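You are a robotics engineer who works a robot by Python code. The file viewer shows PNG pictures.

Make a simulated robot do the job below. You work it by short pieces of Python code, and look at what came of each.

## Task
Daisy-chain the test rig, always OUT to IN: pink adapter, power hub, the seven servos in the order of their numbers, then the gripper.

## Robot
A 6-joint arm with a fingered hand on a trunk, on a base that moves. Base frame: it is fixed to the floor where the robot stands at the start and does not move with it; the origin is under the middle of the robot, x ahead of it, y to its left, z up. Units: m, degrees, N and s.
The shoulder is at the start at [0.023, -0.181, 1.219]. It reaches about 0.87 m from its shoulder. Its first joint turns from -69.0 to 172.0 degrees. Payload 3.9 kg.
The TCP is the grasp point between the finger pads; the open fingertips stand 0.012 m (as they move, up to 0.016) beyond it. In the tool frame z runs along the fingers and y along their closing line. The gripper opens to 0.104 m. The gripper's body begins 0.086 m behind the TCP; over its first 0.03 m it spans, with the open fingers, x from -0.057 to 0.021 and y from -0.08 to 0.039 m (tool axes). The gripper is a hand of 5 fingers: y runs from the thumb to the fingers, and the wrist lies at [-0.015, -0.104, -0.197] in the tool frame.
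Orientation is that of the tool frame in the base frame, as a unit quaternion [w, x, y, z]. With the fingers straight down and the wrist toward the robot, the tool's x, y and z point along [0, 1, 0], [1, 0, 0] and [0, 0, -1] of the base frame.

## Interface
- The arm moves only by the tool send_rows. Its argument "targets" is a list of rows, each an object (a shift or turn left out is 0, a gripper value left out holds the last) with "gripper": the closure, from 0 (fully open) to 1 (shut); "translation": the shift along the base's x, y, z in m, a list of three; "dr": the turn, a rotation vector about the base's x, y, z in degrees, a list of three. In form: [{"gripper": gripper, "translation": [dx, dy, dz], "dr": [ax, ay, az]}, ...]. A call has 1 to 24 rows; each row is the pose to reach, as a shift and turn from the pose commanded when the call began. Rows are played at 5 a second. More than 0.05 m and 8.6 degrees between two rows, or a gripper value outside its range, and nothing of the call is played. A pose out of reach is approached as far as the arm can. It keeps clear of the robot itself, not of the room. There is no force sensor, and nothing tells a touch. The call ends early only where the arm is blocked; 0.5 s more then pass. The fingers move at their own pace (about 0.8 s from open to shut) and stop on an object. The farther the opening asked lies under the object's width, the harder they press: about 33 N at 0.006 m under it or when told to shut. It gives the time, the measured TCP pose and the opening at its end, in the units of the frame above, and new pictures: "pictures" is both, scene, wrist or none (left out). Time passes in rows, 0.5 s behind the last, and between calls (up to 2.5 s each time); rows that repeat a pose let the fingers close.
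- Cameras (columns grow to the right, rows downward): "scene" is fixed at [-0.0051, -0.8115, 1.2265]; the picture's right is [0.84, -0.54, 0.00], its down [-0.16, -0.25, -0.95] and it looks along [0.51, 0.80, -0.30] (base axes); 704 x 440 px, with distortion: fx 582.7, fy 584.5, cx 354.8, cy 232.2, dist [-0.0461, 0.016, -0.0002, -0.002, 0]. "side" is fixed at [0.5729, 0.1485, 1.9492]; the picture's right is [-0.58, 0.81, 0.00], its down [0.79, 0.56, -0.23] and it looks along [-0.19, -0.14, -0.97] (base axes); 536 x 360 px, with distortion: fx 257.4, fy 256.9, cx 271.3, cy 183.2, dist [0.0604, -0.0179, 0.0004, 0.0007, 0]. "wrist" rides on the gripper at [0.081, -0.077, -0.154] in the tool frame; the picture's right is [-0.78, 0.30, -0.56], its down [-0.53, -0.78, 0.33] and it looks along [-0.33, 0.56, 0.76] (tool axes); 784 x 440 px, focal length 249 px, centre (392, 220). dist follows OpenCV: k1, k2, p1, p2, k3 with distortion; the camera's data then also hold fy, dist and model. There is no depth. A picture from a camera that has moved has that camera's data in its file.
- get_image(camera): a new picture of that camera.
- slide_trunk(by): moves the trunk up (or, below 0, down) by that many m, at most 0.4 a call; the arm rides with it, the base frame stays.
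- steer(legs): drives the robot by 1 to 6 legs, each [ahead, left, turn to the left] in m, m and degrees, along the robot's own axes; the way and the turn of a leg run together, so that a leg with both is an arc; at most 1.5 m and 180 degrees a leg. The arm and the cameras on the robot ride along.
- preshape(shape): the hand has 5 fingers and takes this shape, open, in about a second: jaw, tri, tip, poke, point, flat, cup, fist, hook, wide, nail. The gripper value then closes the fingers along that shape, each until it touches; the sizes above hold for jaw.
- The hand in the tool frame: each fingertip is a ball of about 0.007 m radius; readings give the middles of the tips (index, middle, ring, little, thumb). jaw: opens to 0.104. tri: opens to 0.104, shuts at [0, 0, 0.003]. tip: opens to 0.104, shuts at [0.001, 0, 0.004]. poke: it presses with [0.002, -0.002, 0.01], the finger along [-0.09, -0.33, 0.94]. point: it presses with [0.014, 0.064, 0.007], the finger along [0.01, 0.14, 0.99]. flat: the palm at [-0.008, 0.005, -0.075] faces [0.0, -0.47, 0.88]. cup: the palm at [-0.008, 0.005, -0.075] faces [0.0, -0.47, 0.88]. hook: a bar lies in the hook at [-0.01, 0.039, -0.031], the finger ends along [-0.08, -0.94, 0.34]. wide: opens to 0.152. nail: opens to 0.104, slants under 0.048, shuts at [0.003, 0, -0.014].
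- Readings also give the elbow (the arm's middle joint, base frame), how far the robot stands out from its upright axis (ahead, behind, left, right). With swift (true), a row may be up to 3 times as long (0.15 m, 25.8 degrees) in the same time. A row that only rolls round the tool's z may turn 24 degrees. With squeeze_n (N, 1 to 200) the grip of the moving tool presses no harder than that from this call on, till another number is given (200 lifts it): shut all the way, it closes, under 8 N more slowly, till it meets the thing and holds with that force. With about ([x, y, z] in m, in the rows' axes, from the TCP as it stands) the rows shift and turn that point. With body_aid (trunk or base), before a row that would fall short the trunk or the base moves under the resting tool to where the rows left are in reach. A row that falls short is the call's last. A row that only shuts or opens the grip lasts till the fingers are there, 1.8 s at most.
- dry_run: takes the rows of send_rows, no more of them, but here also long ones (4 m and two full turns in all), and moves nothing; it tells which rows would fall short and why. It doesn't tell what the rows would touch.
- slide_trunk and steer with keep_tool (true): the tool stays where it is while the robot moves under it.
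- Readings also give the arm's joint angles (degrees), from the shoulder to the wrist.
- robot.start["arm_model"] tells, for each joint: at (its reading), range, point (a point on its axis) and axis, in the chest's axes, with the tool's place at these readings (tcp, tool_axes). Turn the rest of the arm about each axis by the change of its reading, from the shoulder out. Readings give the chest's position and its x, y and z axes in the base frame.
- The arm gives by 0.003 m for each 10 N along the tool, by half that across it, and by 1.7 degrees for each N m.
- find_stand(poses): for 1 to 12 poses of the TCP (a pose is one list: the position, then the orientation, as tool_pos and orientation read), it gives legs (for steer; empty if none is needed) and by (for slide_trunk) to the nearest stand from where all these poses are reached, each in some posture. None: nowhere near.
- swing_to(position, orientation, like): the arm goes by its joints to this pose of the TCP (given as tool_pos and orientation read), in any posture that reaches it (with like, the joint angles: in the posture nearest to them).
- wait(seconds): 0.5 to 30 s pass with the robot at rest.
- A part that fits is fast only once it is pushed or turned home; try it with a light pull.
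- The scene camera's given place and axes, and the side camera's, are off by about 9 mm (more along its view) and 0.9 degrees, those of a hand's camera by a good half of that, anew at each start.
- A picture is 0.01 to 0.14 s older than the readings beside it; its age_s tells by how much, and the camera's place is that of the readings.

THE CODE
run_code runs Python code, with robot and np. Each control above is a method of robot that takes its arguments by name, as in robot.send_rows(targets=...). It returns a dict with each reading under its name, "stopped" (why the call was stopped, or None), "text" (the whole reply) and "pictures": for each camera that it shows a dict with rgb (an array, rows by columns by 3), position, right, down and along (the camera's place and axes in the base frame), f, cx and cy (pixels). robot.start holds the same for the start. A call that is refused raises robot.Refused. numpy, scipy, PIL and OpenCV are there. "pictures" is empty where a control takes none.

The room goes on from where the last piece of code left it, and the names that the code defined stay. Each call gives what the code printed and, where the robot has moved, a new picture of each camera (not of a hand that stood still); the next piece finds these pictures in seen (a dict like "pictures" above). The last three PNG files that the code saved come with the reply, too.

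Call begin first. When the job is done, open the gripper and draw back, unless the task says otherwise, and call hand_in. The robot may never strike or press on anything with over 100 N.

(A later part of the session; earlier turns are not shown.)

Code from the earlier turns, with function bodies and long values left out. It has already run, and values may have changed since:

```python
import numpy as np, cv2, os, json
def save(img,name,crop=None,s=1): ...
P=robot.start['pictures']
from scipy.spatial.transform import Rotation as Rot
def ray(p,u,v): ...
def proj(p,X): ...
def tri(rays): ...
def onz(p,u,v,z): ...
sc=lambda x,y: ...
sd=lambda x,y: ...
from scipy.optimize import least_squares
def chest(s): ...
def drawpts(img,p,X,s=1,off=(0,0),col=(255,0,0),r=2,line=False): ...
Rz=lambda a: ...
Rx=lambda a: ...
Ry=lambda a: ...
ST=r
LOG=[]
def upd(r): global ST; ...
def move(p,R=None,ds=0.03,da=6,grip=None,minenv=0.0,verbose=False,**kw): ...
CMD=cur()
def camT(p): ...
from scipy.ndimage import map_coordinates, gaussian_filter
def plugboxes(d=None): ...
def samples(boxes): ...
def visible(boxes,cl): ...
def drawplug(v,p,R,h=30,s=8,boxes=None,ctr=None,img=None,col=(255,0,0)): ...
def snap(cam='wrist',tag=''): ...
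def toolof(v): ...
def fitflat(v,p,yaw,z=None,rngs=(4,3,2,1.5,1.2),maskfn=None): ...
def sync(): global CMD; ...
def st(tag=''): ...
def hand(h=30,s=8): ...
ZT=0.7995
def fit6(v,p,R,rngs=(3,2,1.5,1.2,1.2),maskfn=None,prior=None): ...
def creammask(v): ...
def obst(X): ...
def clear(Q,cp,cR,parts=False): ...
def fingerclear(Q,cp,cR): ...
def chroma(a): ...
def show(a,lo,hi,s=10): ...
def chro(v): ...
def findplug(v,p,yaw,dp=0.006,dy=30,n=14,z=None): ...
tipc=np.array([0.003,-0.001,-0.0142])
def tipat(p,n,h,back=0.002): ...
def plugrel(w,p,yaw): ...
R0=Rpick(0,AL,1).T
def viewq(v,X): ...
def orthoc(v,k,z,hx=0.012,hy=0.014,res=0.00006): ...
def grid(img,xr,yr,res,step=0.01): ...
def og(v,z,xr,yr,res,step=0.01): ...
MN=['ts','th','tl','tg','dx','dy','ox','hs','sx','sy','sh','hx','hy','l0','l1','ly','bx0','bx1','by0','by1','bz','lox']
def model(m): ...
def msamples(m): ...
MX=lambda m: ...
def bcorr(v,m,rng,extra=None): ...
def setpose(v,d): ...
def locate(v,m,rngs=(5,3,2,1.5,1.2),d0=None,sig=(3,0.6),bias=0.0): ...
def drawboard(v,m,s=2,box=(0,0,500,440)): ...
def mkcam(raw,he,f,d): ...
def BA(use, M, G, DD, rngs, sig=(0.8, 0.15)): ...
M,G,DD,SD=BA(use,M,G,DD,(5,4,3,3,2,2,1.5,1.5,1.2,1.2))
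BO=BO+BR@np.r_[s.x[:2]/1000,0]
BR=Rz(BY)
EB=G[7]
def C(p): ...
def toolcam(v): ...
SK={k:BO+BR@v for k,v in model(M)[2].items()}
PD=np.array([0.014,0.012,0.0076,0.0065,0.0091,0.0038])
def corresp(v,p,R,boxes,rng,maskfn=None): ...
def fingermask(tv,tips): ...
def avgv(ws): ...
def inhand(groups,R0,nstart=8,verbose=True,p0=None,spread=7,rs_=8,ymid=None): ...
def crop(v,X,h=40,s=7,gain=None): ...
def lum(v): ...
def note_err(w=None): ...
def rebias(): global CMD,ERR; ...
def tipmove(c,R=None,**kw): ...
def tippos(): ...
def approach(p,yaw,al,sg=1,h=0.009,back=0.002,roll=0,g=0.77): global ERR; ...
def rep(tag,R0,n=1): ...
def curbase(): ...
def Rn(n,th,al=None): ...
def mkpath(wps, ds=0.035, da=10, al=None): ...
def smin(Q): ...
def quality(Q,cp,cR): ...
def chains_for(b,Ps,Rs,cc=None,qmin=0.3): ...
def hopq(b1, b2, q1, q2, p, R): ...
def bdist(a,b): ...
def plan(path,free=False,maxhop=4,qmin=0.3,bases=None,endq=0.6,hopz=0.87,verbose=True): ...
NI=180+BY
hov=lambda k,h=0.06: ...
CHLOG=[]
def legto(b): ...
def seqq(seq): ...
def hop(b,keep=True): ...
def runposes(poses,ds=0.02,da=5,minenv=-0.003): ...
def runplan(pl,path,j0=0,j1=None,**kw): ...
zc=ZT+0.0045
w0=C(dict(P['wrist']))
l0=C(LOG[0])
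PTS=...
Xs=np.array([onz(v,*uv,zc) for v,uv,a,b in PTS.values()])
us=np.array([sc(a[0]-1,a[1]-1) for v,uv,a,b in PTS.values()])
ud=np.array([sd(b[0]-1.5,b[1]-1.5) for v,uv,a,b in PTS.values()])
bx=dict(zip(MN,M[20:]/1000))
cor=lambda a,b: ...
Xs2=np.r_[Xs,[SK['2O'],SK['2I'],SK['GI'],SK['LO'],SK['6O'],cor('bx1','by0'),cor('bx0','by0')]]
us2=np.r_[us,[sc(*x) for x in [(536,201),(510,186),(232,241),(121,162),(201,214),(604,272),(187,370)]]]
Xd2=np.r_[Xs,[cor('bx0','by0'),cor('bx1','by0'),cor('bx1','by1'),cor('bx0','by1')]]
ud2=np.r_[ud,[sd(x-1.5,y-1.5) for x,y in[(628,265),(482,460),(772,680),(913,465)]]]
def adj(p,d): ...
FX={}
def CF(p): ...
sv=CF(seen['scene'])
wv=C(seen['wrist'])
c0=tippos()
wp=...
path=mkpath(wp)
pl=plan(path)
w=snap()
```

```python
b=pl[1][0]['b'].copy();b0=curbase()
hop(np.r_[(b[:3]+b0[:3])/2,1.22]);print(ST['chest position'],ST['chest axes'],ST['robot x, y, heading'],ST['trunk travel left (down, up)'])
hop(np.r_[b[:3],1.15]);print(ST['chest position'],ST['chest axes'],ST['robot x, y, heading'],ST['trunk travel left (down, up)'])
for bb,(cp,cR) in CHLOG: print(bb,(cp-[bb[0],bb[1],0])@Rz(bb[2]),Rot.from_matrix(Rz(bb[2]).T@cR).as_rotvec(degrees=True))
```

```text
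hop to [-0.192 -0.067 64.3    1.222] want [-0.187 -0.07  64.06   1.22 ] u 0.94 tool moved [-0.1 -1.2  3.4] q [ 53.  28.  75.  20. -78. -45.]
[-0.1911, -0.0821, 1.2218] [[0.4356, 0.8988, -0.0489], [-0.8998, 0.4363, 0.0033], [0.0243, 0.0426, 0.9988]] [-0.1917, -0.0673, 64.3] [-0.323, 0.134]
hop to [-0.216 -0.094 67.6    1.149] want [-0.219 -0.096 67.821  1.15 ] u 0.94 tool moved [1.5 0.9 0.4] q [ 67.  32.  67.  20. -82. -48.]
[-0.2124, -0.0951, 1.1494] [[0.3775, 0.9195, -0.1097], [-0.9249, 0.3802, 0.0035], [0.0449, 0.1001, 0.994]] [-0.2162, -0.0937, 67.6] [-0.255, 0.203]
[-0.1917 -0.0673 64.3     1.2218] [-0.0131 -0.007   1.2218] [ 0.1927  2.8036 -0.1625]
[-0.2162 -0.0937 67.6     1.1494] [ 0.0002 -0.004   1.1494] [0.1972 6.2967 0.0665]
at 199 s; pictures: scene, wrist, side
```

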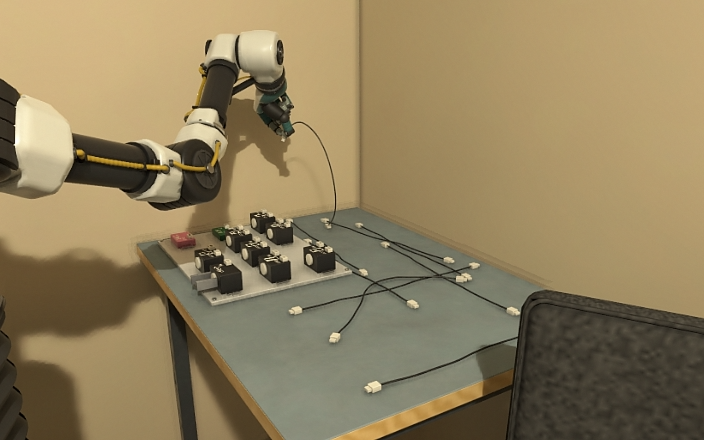

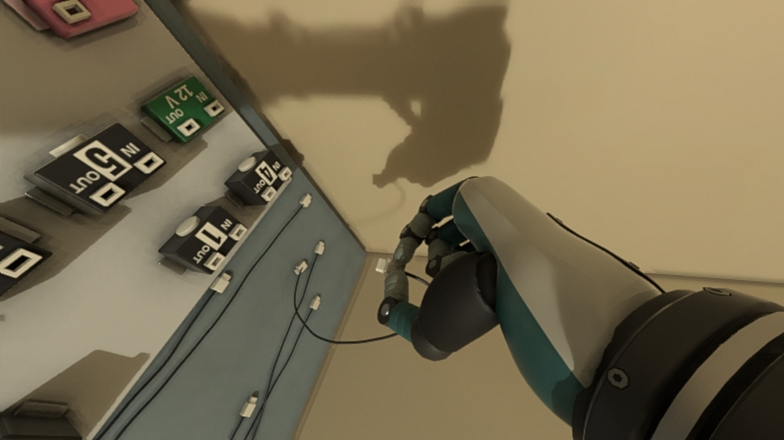

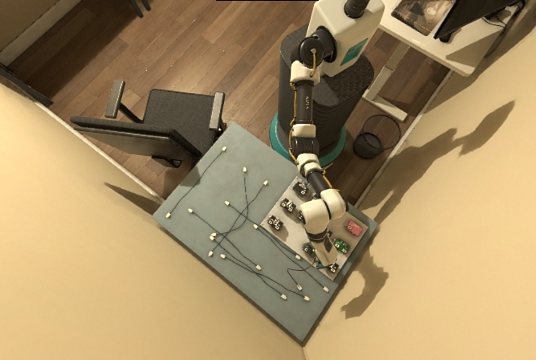

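```python
def chest_at(x,y,h,z):
    pitch=max(0.13,2.8+(1.2205-z)*49)
    return np.array([x,y,0])+Rz(h)@np.array([-0.029+0.27*np.radians(pitch),-0.005,0])+[0,0,z],Rz(h)@Ry(pitch)@Rx(0.2)
Ps=np.array([p for p,R in path]);Rs=np.array([R for p,R in path])
for c in chains_for(curbase(),Ps,Rs,chest(ST),0.05): print(c['j0'],c['j1'],np.round(c['u'],2),np.round(c['Q'][-1]))
runposes(path[8:11],ds=0.012)
w=snap();a=og(C(w),ZT+0.004,(0.5,0.8),(0.15,0.47),0.0005,0.05);s1=snap('scene')['rgb'][150:290,220:400]
runposes(path[11:16],ds=0.012);st()
w=snap();s2=snap('scene')['rgb'][150:290,220:400]
save(a,'a.png');save(np.hstack([s1,s2]),'b.png',None,4)
```

```text
5 5 [0.12] [104.  28.   9.   8. -61. -59.]
5 5 [0.13] [ 99.  28.  17.   9. -65. -58.]
5 8 [0.18 0.68 0.89 0.63] [-41. 134.  65. -26.  11. 119.]
6 11 [0.81 1.23 1.24 1.07 0.74 0.16] [  43.   40.   81. -162.   62.  134.]
6 17 [1.14 1.3  1.3  1.3  1.3  1.3  1.3  1.3  1.3  1.3  1.3  1.3 ] [ 45.   7.  58. -28. -40. -32.]
8 8 [0.45] [-39. 135.  82.  55.  -8.  40.]
9 9 [0.36] [-41. 137.  68. -62.   7. 155.]
9 11 [0.77 0.97 0.53] [-48. 140.  86.   7. -27.  85.]
 dp [-1.7  1.9 -1.7] w 0.0048 [0.0043, 0.0093, -0.0129] [0.0035, -0.0131, -0.015]
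at 205 s; pictures: scene, wrist, side, a.png, b.png
```

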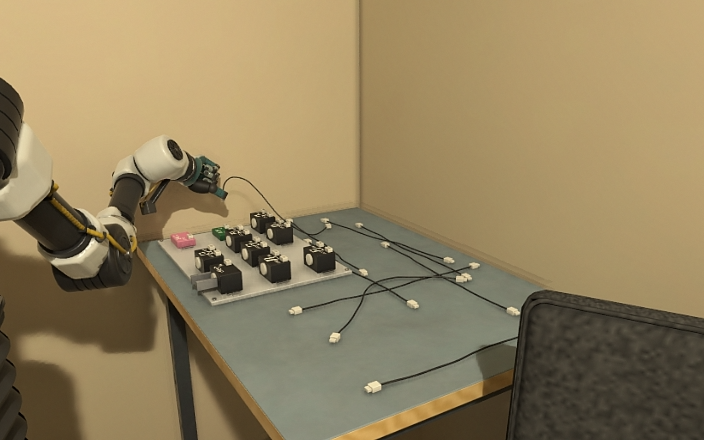

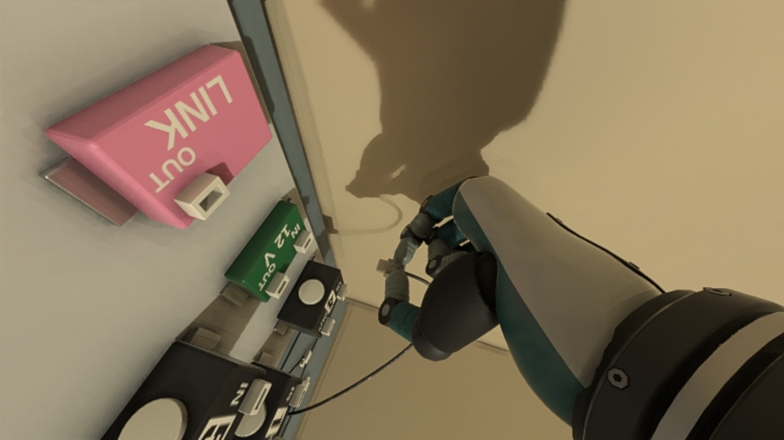

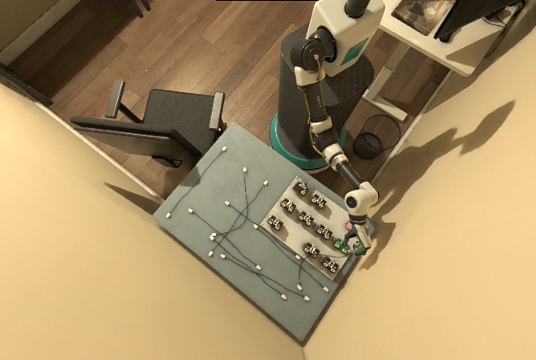

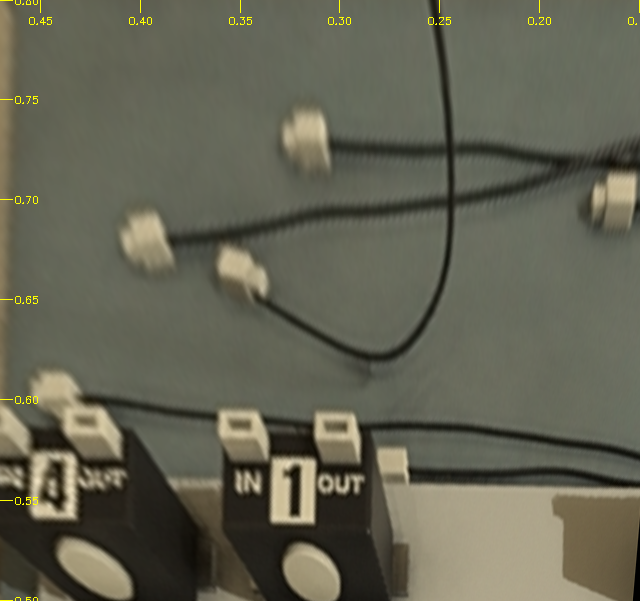

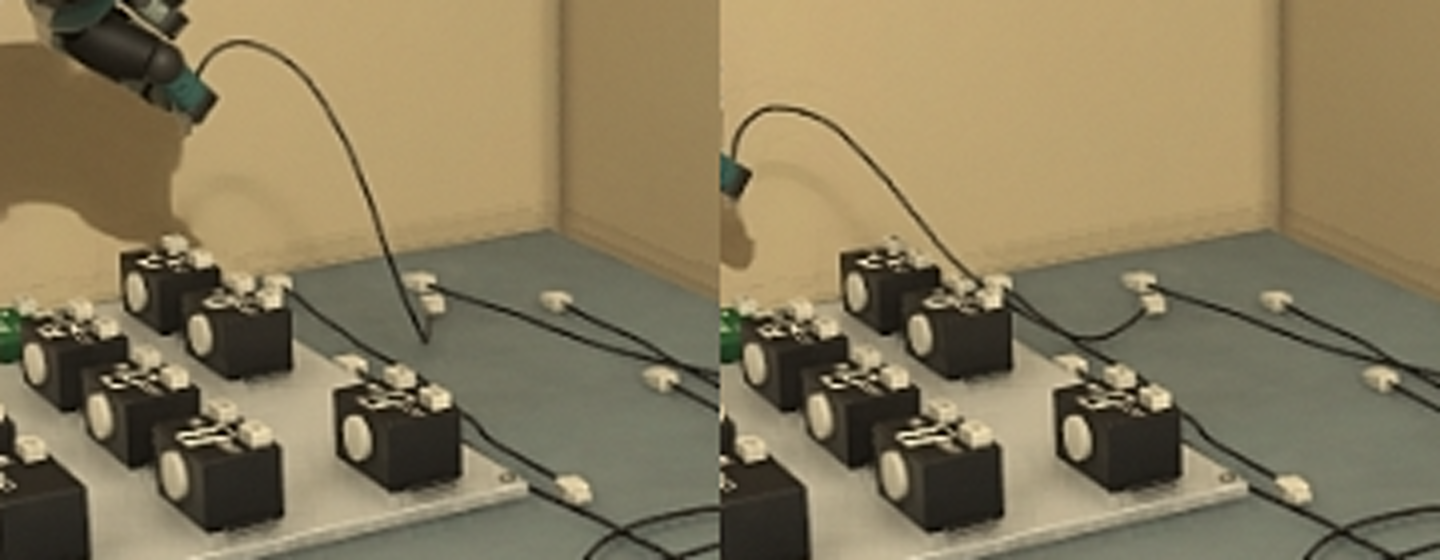

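```python
def inhand2(ws,p0,R0_,sd=0.0005,sr=3.0,nstart=5):
    tv=toolcam(avgv(ws));B=plugboxes();X=list(samples(B))[0];mf=fingermask(tv,ws[0]['tips']);vd=p0-tv['position'];vd/=np.linalg.norm(vd);best=[];rs=np.random.RandomState(1)
    for i in range(nstart):
        x=np.r_[rs.randn(3)*0.6,rs.randn(3)*2,0]*(i>0)
        pose=lambda x:(p0+x[:3]/1000,R0_@Rot.from_rotvec(x[3:6],degrees=True).as_matrix())
        for rng in (1.6,1.5,1.2,1.0,1.0):
            idx,t,nr,w=corresp(tv,*pose(x),B,rng,mf)
            _,_,_,f0,f1,_,_=visible(B,(tv['position']-pose(x)[0])@pose(x)[1]);sil=((f0<=0)|(f1<=0))[idx]
            def f(x):
                p,R=pose(x);return np.r_[w*(((proj(tv,p+X[idx]@R.T)-t)*nr).sum(1)+x[6]*sil),0.4*np.r_[(x[:3]@vd)/1000/sd,x[3:6]/sr,x[6]/0.3,x[:3]/3]]
            s=least_squares(f,x,loss='soft_l1',f_scale=0.3);x=s.x
        r=s.fun[:len(w)]/np.maximum(w,1e-6);best.append((np.sum(w*np.exp(-0.5*(r/0.35)**2)),*pose(x),x))
    b=max(best,key=lambda b:b[0]);return b[1],b[2],b[0],b[3],tv
def boardloc(w,d0=None,rngs=(4,3,2,1.5,1.2),sig=(3,0.4)):
    v=C(w);d,sc1,sw,s=locate(v,M,rngs,d0,sig,EB);v2=setpose(v,d)
    c,Rc=camT(v2);tv=toolcam(w);ct,Rt=camT(tv);R=Rc@Rt.T;cov=np.linalg.inv(s.jac.T@s.jac)*0.3**2
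    return c-R@ct,R,v2,d,(round(sc1),round(sw),np.round(np.sqrt(np.diag(cov)),2))
NOSE=np.array([PD[0]/2+PD[3],0,0])
def relsock(tp,tR,pp,pR,k):
    tip=tp+tR@(pp+pR@NOSE);Rw=BR.T@tR@pR
    Rgoal=Rz(180)@Ry(90);ang=Rot.from_matrix(Rw@Rgoal.T).as_rotvec(degrees=True)
    return (tip-SK[k])@BR*1000,ang
PP=np.array([3.1,-1.55,-9.0])/1000;PR=R0@Rot.from_rotvec([-1,1.3,1.5],degrees=True).as_matrix()
ws=[snap() for i in range(3)];pp,pR,s_,x,tv=inhand2(ws,PP,PR);print(round(s_),np.round(x,2))
tp,tR,v2,d,info=boardloc(ws[0]);print(np.round(d,2),info,(tp-CMD[0])*1000,relsock(tp,tR,pp,pR,'HI'))
save(drawplug(tv,pp,pR,h=22,s=10),'a.png');save(drawboard(v2,M,3,(30,30,430,440)),'b.png')
```

```text
34 [ 0.36 -0.81  0.83 -0.21  0.45 -1.52 -0.46]
[ 1.07 -1.    0.33  0.09  0.01 -0.08] (76, 102, array([0.18, 0.09, 0.13, 0.07, 0.06, 0.05])) [-2.5366  0.3148 -2.4862] (array([-2.2923, -1.18  , 56.4422]), array([ 0.1569, -1.6277,  1.2131]))
at 205 s; pictures: a.png, b.png
```

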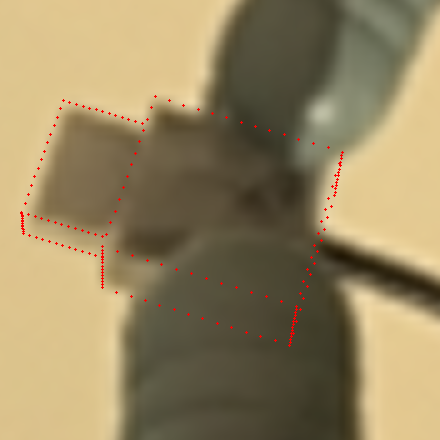

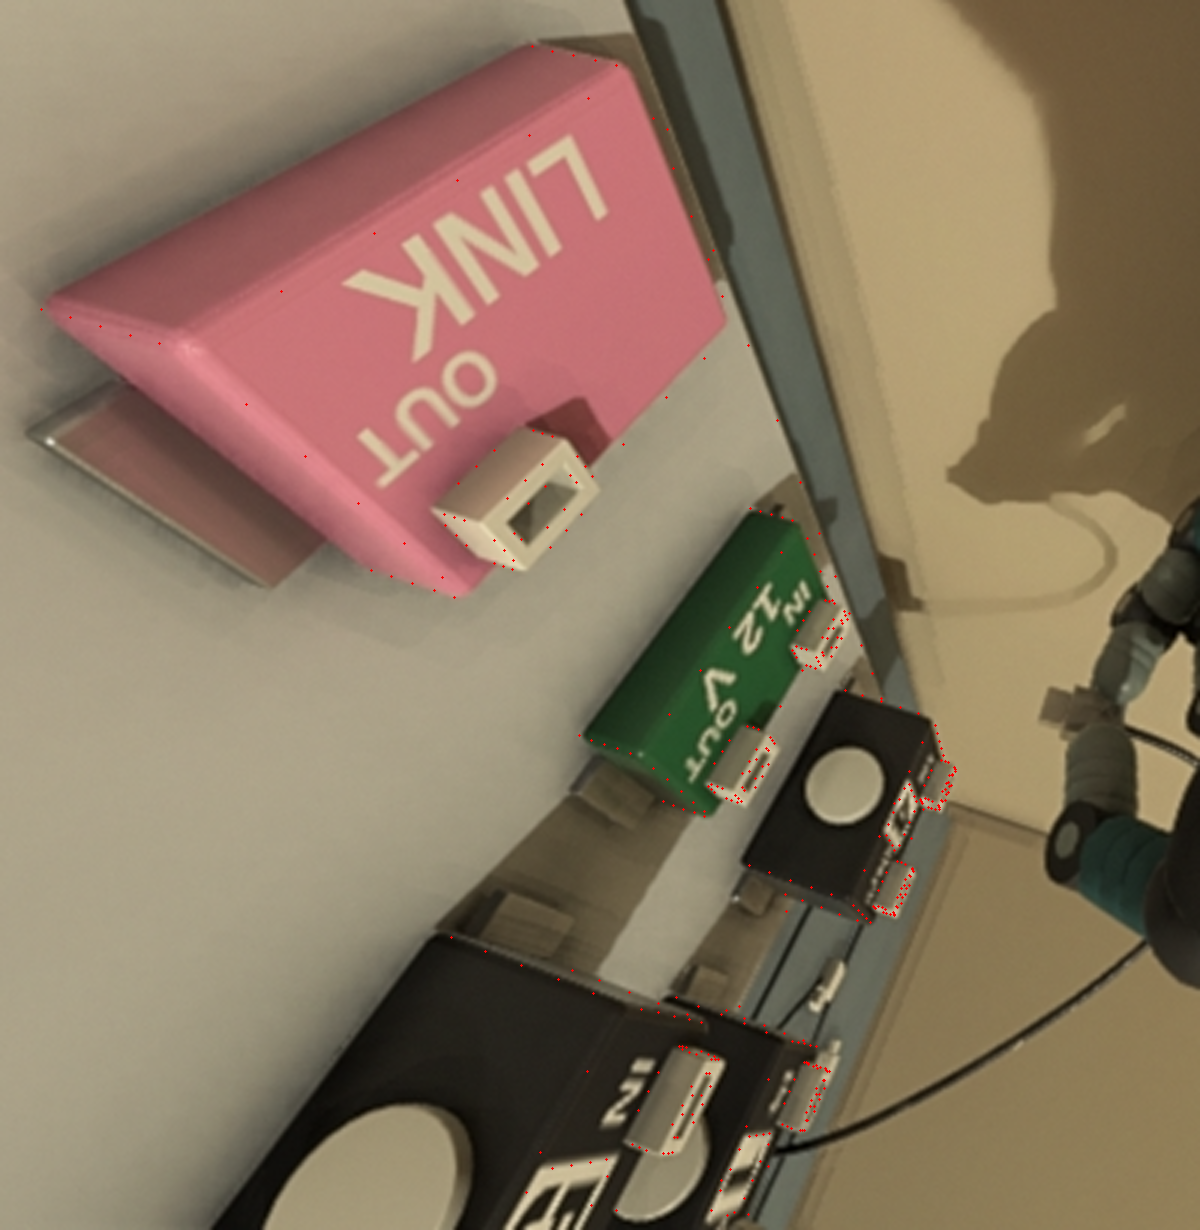

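```python
GAM=1.0
def lum(v):
    if '_l' not in v:
        g=gaussian_filter((v['rgb'].astype(float)@[0.3,0.59,0.11]/255)**GAM,0.45);v['_l']=g*100/(gaussian_filter(g,8)+0.1**GAM)/GAM
    return v['_l']
W2=[i for i,v in enumerate(LOG) if 'dist' not in v]
dark=[LOG[i] for i in W2 if abs(LOG[i].get('tips',np.zeros((5,3)))[0][1]-0.0086)<1e-5 and LOG[i]['tool'][0][2]<0.83][-1:]
mid_=[[LOG[i]] for i in W2[-6:-3]]
for GAM in (1.0,1.6,2.2):
    for g in [dark]+mid_+[ws]:
        pp,pR,s_,x,tv=inhand2(g,PP,PR,nstart=3);print(GAM,round(s_),np.round(x,2),np.round(proj(tv,pp+pR@NOSE)[0],2))
```

```text
1.0 34 [ 0.14 -0.14  0.11 -0.41  0.75  1.59 -0.03] [377.6  264.21]
1.0 35 [ 0.54 -0.15  0.56  5.44  4.24 -1.77 -0.22] [377.21 263.67]
1.0 23 [ 0.68 -0.37  0.71  1.24  0.   -0.73 -0.39] [376.69 263.53]
1.0 32 [ 0.35 -0.72  0.75 -0.27  0.42 -0.61 -0.48] [376.86 264.26]
1.0 32 [ 0.34 -0.71  0.73 -0.1   0.12 -0.37 -0.48] [376.87 264.29]
1.6 37 [ 0.2  -0.21  0.26 -0.1   1.65  0.42 -0.14] [377.51 264.08]
1.6 35 [ 0.53 -0.15  0.56  4.35  4.22 -1.74 -0.25] [377.21 263.68]
1.6 24 [ 0.65 -0.37  0.69  0.93 -0.12 -0.69 -0.33] [376.74 263.54]
1.6 33 [ 0.34 -0.7   0.72 -0.44  0.02 -0.25 -0.46] [376.86 264.29]
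1.6 33 [ 0.34 -0.7   0.73 -0.38 -0.08 -0.22 -0.46] [376.86 264.29]
2.2 36 [ 0.23 -0.17  0.27  0.21  2.07  0.35 -0.23] [377.51 264.05]
2.2 35 [ 0.55 -0.2   0.58  4.67  4.19 -2.09 -0.29] [377.2  263.63]
2.2 24 [ 0.53 -0.49  0.71  2.24 -0.62 -0.56 -0.34] [376.78 263.73]
2.2 32 [ 0.34 -0.69  0.73 -0.74 -0.1  -0.2  -0.44] [376.86 264.29]
2.2 32 [ 0.33 -0.7   0.73 -0.61 -0.2  -0.17 -0.43] [376.85 264.29]
at 205 s; pictures: none, as the robot has not moved
```

```python
GAM=1.6
DLAST=np.zeros(6)
def measure(k,n=2,refit=True,verbose=True):
    global PPc,PRc,LASTM
    ws=[snap() for i in range(n)];w=avgv(ws)
    tp,tR,v2,d,info=boardloc(w,rngs=(3,2,1.5,1.2))
    if refit: PPc,PRc,s_,x,tv=inhand2(ws,PP,PR,nstart=3)
    else: s_,x=0,np.zeros(7)
    r,a=relsock(tp,tR,PPc,PRc,k);LASTM=dict(tp=tp,tR=tR,v=v2,r=r,a=a,k=k,w=w)
    if verbose: print('rel',np.round(r,2),'ang',np.round(a,1),'| tool-CMD',np.round((tp-CMD[0])@BR*1000,2),info[:2],info[2][:3],'| plug',round(s_),np.round(x[:6],1))
    return r,a
def nudge(d,ang=None,ds=0.01,**kw):
    # shift the nose tip by d (mm, board axes) and turn about it by ang (deg, board axes)
    p,R=CMD;tip=p+R@(PPc+PRc@NOSE);R2=R if ang is None else Rot.from_rotvec(BR@np.array(ang,float),degrees=True).as_matrix()@R
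    return move(tip+BR@np.array(d,float)/1000-R2@(PPc+PRc@NOSE),R2,ds=ds,da=2.5,minenv=-0.02,**kw)
def closeup(h=26,s=10,draw=True):
    m=LASTM;k=m['k'];p=m['tp']+m['tR']@PPc;R=m['tR']@PRc;ctr=p+R@NOSE*0.6
    im,o=crop(m['v'],ctr,h,s)
    if draw:
        im=drawplug(m['v'],p,R,h,s,ctr=ctr,img=im)
        for hx,hy,col in ((bx['hx'],bx['hy'],(0,255,0)),(bx['sx'],bx['sy'],(0,200,255))):
            drawpts(im,m['v'],SK[k]+np.array([[1,1,0],[1,-1,0],[-1,-1,0],[-1,1,0],[1,1,0]])*[hx/2,hy/2,0]@BR.T,s,o,col,1,True)
    # turn so that up is up
    u=proj(m['v'],np.array([ctr,ctr+[0,0,0.01]]));dd=u[1]-u[0];an=np.degrees(np.arctan2(dd[0],-dd[1]))
    return cv2.warpAffine(im,cv2.getRotationMatrix2D((h*s,h*s),an,1),im.shape[:2])
k='HI';ims=[]
r,a=measure(k)
for z in (35,15,6,3):
    nudge(np.array([0,0,z])-r,-a*np.array([1,0.5,0.5]));r,a=measure(k)
    if z<20: ims.append(closeup(24,9))
save(np.hstack(ims),'a.png');save(snap('scene'),'b.png',(190,190,260,260),10)
```

```text
rel [-2.59 -1.34 56.47] ang [-1.2 -1.1  1.4] | tool-CMD [-2.67  0.29 -2.52] (76, 103) [0.2  0.09 0.13] | plug 33 [ 0.3 -0.7  0.7 -0.4 -0.1 -0.3]
rel [ 2.96  0.17 36.29] ang [ 3.  -4.1  0.5] | tool-CMD [-0.66  0.02 -1.24] (40, 56) [0.22 0.08 0.12] | plug 34 [ 0.4 -0.9  0.9  0.   4.  -3.3]
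rel [-2.03 -1.3  13.74] ang [-3.3  2.5  1.2] | tool-CMD [-1.59 -0.65 -2.7 ] (36, 48) [0.29 0.06 0.12] | plug 35 [ 0.3 -0.8  0.8 -1.1 -0.3 -0. ]
rel [ 0.27 -0.05  6.48] ang [-0.3  0.3  1.2] | tool-CMD [-1.5  -0.64 -2.29] (28, 39) [0.38 0.07 0.29] | plug 35 [ 0.3 -0.8  0.7 -1.5  0.6  0.1]
rel [ 0.13 -0.37  3.06] ang [ 2.2 -1.  -0.3] | tool-CMD [-1.77 -1.32 -2.09] (26, 34) [0.45 0.08 0.32] | plug 36 [ 0.3 -1.   0.9 -0.5  1.6 -1.8]
at 208 s; pictures: scene, wrist, side, a.png, b.png
```

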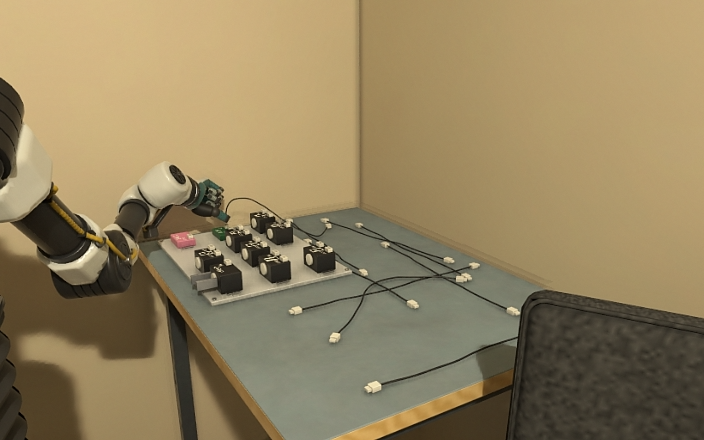

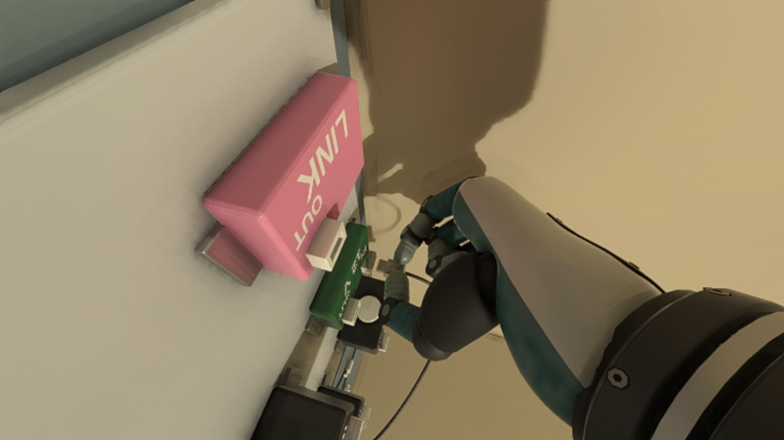

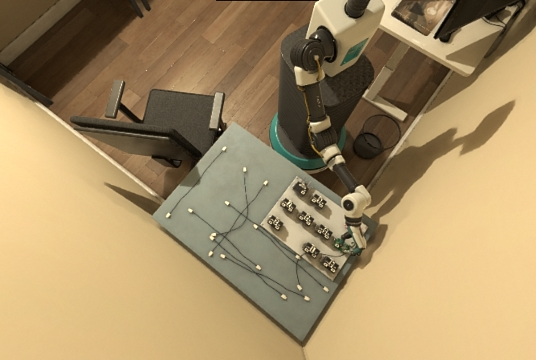

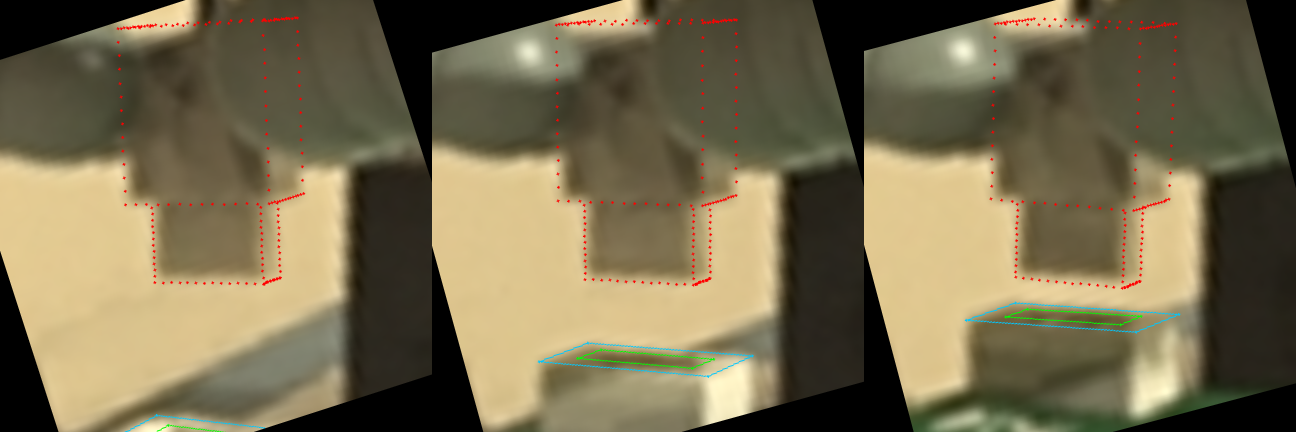

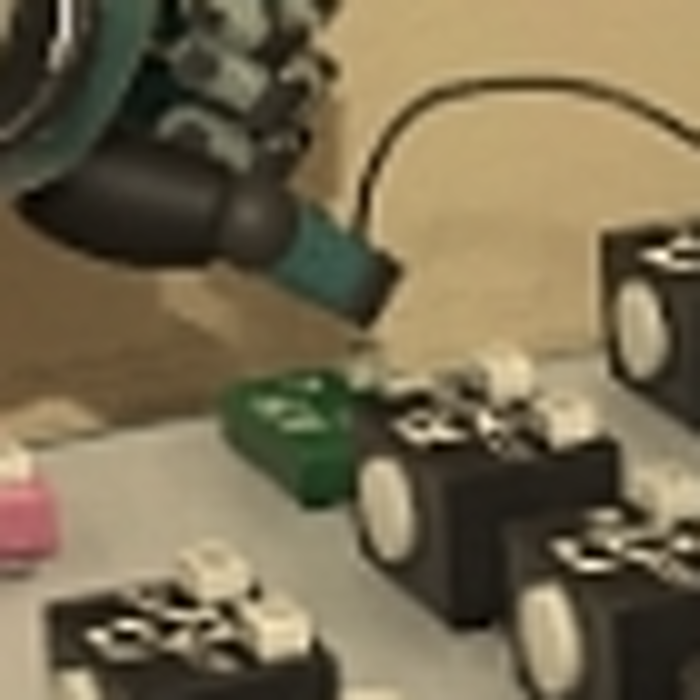

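```python
ims=[]
nudge([-0.1,0.2,-2.0]);r,a=measure(k)
for i in range(3):
    nudge([0,0,-1.2]);r,a=measure(k);st();ims.append(closeup(24,9,False))
save(np.hstack(ims),'a.png')
```

```text
rel [-0.62 -0.14  0.88] ang [0.6 0.5 1.8] | tool-CMD [-1.74 -0.93 -1.49] (26, 33) [0.47 0.08 0.29] | plug 31 [ 1.1 -1.   1.  -2.6 -0.  -0. ]
rel [0.33 0.18 0.45] ang [0.2 0.5 3. ] | tool-CMD [-0.88 -0.62 -1.38] (25, 31) [0.53 0.1  0.28] | plug 28 [ 0.5 -0.8  0.7 -3.8 -0.1  0.6]
 dp [-0.8  0.  -0. ] w 0.0048 [0.0043, 0.0093, -0.0129] [0.0035, -0.0131, -0.015]
rel [ 0.19 -0.21 -0.67] ang [0.9 0.9 0. ] | tool-CMD [-1.   -1.15 -1.33] (25, 31) [0.61 0.12 0.29] | plug 27 [ 0.4 -0.9  0.8 -0.9 -0.3 -0.2]
 dp [-1.2 -0.5 -0.3] w 0.0049 [0.0043, 0.0093, -0.0129] [0.0035, -0.0131, -0.015]
rel [ 0.15 -0.42 -1.37] ang [-0.3  1.  -0.9] | tool-CMD [-1.05 -1.03 -0.94] (25, 31) [0.61 0.12 0.28] | plug 27 [ 0.3 -0.9  0.7  0.1 -0.3  1. ]
 dp [-1.  -0.3  1.1] w 0.0049 [0.0043, 0.0093, -0.0129] [0.0035, -0.0131, -0.015]
at 211 s; pictures: scene, wrist, side, a.png
```

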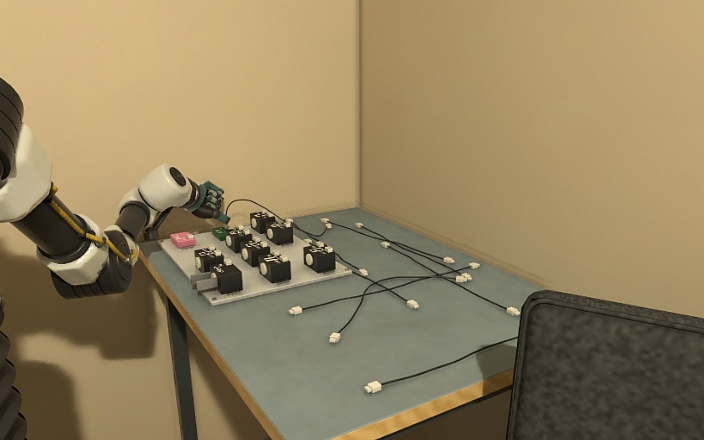

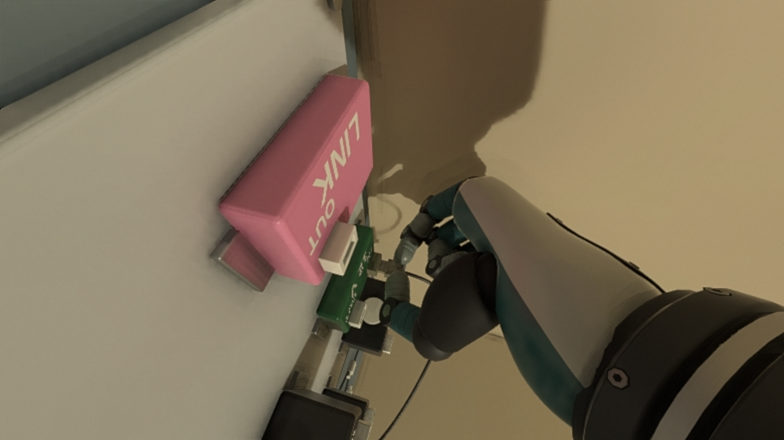

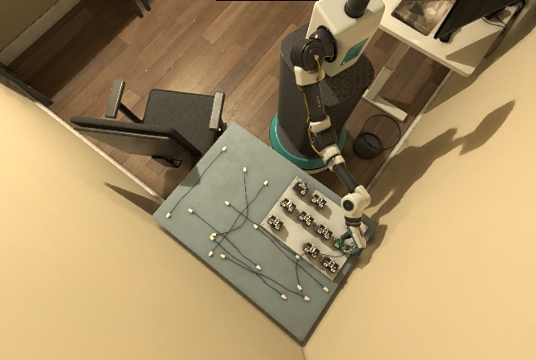

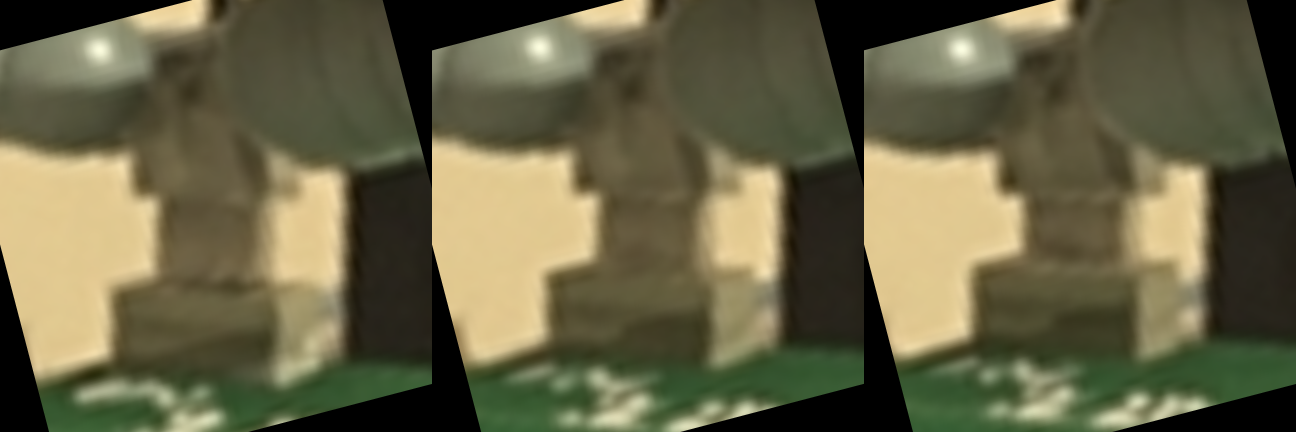

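```python
ims=[];lag0=-1.5
for i in range(6):
    nudge([0,0,-1.2]);r,a=measure(k);st();ims.append(closeup(24,9,False))
    lag=((LASTM['tp']-CMD[0])*1000)[2]-lag0
    if lag>2.5: break
while len(ims)<6: ims.append(ims[-1]*0)
save(np.vstack([np.hstack(ims[:3]),np.hstack(ims[3:])]),'a.png')
```

```text
rel [ 0.23 -0.36 -1.59] ang [-0.5  0.3  1.6] | tool-CMD [-1.14 -0.74  0.11] (24, 30) [0.59 0.12 0.29] | plug 24 [ 0.4 -1.1  0.8 -2.4  0.3  1.2]
 dp [-1.  -0.1  2.2] w 0.005 [0.0043, 0.0093, -0.0129] [0.0035, -0.0131, -0.015]
rel [-0.21 -0.67 -1.41] ang [-2.8 -0.3  6.8] | tool-CMD [-1.73 -0.63  0.81] (23, 29) [0.65 0.12 0.25] | plug 23 [-0.2 -0.9  0.4 -7.7  0.8  3.6]
 dp [-2.3  0.4  2.6] w 0.0051 [0.0043, 0.0093, -0.0129] [0.0022, -0.0137, -0.0154]
rel [ 0.29 -0.35 -1.71] ang [-2.1 -0.1  3. ] | tool-CMD [-1.27 -0.24  1.68] (24, 29) [0.64 0.12 0.24] | plug 24 [-0.3 -1.2  0.4 -3.9  0.6  3.1]
 dp [-2.2  0.8  3.4] w 0.0051 [0.0043, 0.0093, -0.0129] [0.0022, -0.0137, -0.0154]
at 212 s; pictures: scene, wrist, side, a.png
```

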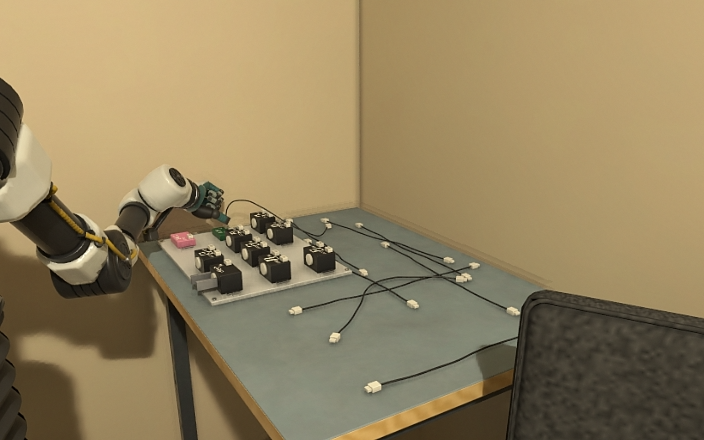

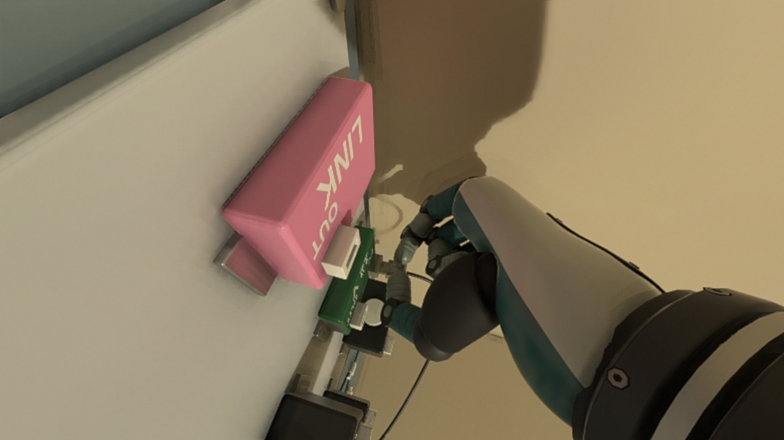

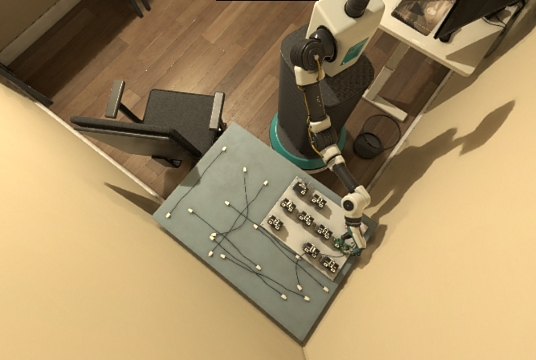

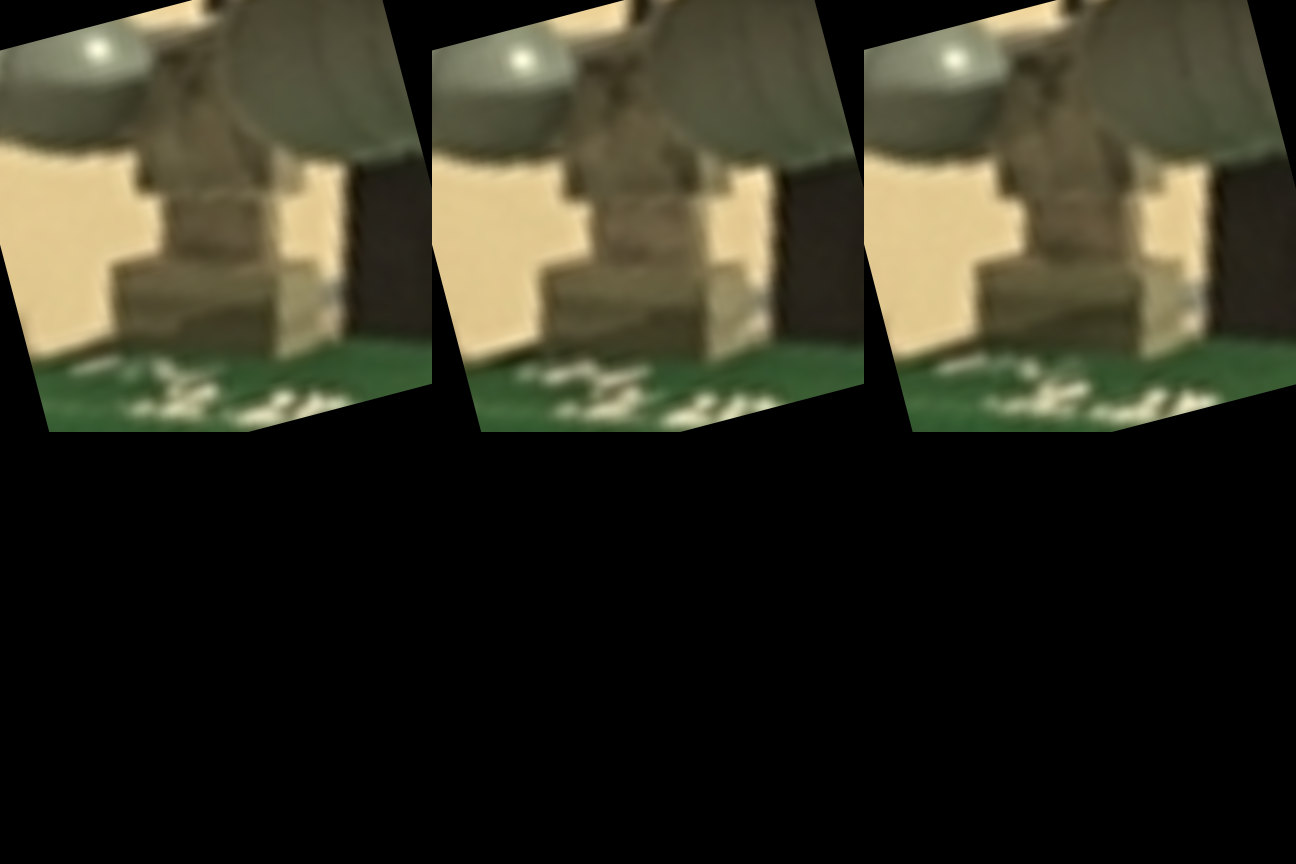

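```python
nudge([0,0,2.4]);r,a=measure(k)
pos=np.zeros(2)
def probe(xy):
    global pos
    nudge([xy[0]-pos[0],xy[1]-pos[1],0],ds=0.0004);pos=np.array(xy,float);print(xy,end=' ');r,a=measure(k,1)
    return r
for xy in [(0.6,0),(1.2,0),(0,0),(-0.6,0),(-1.2,0)]:
    r=probe(xy)
save(closeup(24,9,False),'a.png')
```

```text
rel [ 0.13 -0.47 -1.67] ang [-2.5 -0.4  5.9] | tool-CMD [-1.39 -0.49 -0.6 ] (24, 29) [0.7  0.13 0.26] | plug 24 [-0.1 -1.   0.4 -6.7  0.9  3.3]
(0.6, 0) rel [ 0.17 -0.26 -1.64] ang [ 0.1  0.7 -0.6] | tool-CMD [-1.69 -0.94 -0.45] (24, 30) [0.61 0.12 0.26] | plug 24 [-0.  -0.9  0.5 -0.2 -0.1  0.7]
(1.2, 0) rel [ 0.23 -0.2  -1.77] ang [ 0.6  1.6 -1.7] | tool-CMD [-2.01 -1.03 -0.41] (24, 30) [0.61 0.12 0.26] | plug 23 [ 0.1 -0.9  0.6  0.9 -1.   0.1]
(0, 0) rel [-0.15 -0.08 -1.96] ang [ 2.4  0.8 -1.3] | tool-CMD [-1.23 -1.49 -0.22] (24, 29) [0.63 0.13 0.27] | plug 24 [ 0.5 -0.8  0.7  0.4 -0.2 -1.7]
(-0.6, 0) rel [-0.45 -0.27 -2.39] ang [ 3.1  1.3 -4.1] | tool-CMD [-0.99 -1.35 -0.2 ] (25, 30) [0.69 0.14 0.25] | plug 22 [ 0.8 -1.3  1.   3.2 -0.8 -2.4]
(-1.2, 0) rel [-0.69 -0.35 -2.45] ang [ 3.4  0.6 -3.9] | tool-CMD [-0.78 -1.51 -0.16] (24, 29) [0.67 0.13 0.26] | plug 21 [ 0.9 -1.3  1.1  3.  -0.1 -2.7]
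at 216 s; pictures: scene, wrist, side, a.png
```

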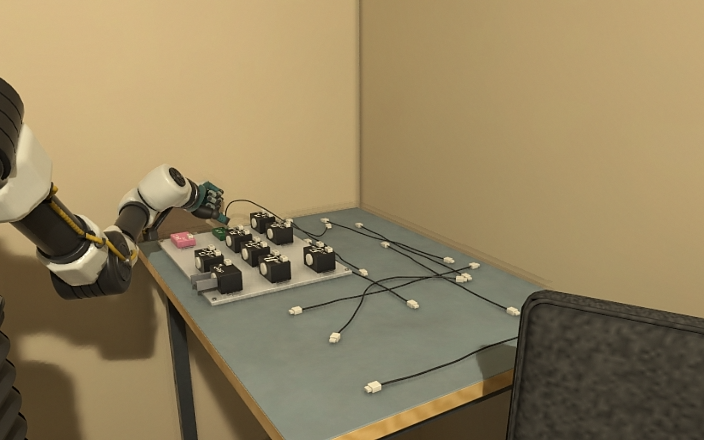

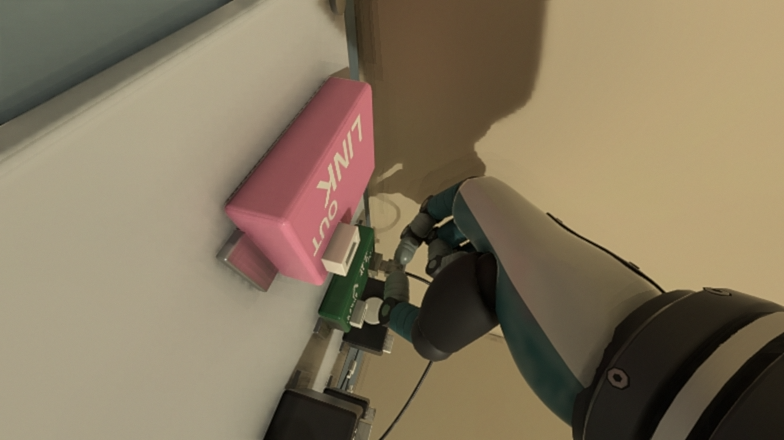

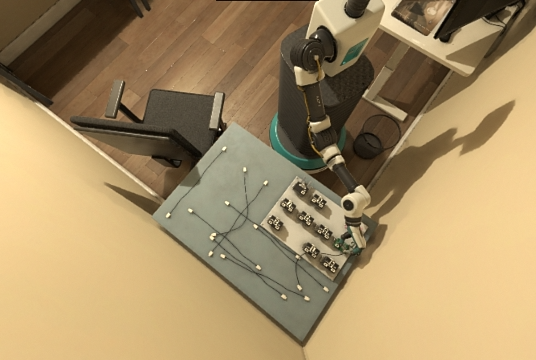

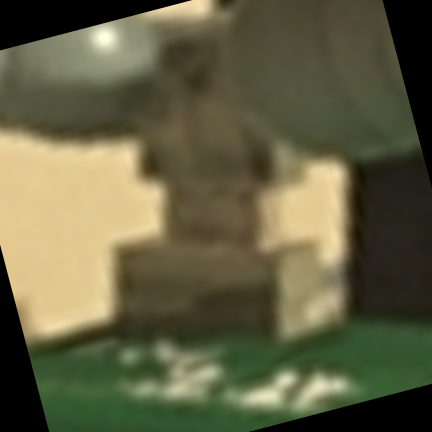

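```python
def front(v,k,x0=-0.002,yr=0.016,z0=-0.009,z1=0.024,res=0.00008,gain=None,lines=True):
    ys=np.arange(yr,-yr,-res);zs=np.arange(z1,z0,-res);Y,Z=np.meshgrid(ys,zs)
    W=SK[k]+np.stack([np.full_like(Y,x0),Y,Z],-1).reshape(-1,3)@BR.T
    uv=proj(v,W).reshape(*Y.shape,2).astype(np.float32);im=cv2.remap(v['rgb'].astype(np.float32),uv[...,0],uv[...,1],cv2.INTER_CUBIC)
    im=np.clip(255*(np.maximum(im,0)/np.percentile(im,99.5))**0.8,0,255).astype(np.uint8)
    if lines:
        for y in (-bx['hy']/2,bx['hy']/2): c=int((yr-y)/res);cv2.line(im,(c,int((z1-0.002)/res)),(c,int((z1+0.002)/res)),(0,255,0),1)
        for z in (0,0.0065): r_=int((z1-z)/res);cv2.line(im,(0,r_),(25,r_),(255,0,0),1);cv2.line(im,(im.shape[1]-25,r_),(im.shape[1],r_),(255,0,0),1)
    return im
W2=[i for i,v in enumerate(LOG) if 'dist' not in v]
sel=[W2[j] for j in (-22,-20,-18,-16,-14,-10,-8,-4,-1)]
ims=[]
for i in sel:
    tp,tR,v2,d,info=boardloc(LOG[i],rngs=(3,2,1.5,1.2));ims.append(front(v2,k));print(i,np.round((tp-SK[k])@BR*1000,2),np.round(d,2))
save(np.vstack([np.hstack(ims[:3]),np.hstack(ims[3:6]),np.hstack(ims[6:])]),'a.png')
```

```text
85 [ 8.59  1.4  14.9 ] [-0.81 -0.55  0.45  0.34  0.43  0.26]
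88 [ 8.55  1.99 13.49] [-0.21 -1.87  0.28  0.28  0.23  0.1 ]
90 [ 9.38  2.3  12.41] [-1.03 -1.66  0.03  0.46  0.31  0.19]
92 [ 9.29  1.77 11.26] [-1.27 -0.79 -0.44  0.4   0.39  0.03]
94 [ 9.28  1.89 10.46] [-0.25 -1.27  0.23  0.48  0.35  0.21]
98 [8.53 2.28 9.81] [ 0.11 -0.9  -0.06  0.29  0.44  0.23]
100 [9.   2.67 9.47] [ 0.41 -0.88 -0.05  0.46  0.41  0.22]
104 [9.46 1.88 9.78] [-0.22 -1.18  0.77  0.47  0.55  0.19]
107 [ 8.29  1.41 10.03] [-0.47 -1.96  0.12  0.42  0.47  0.05]
at 216 s; pictures: a.png
```

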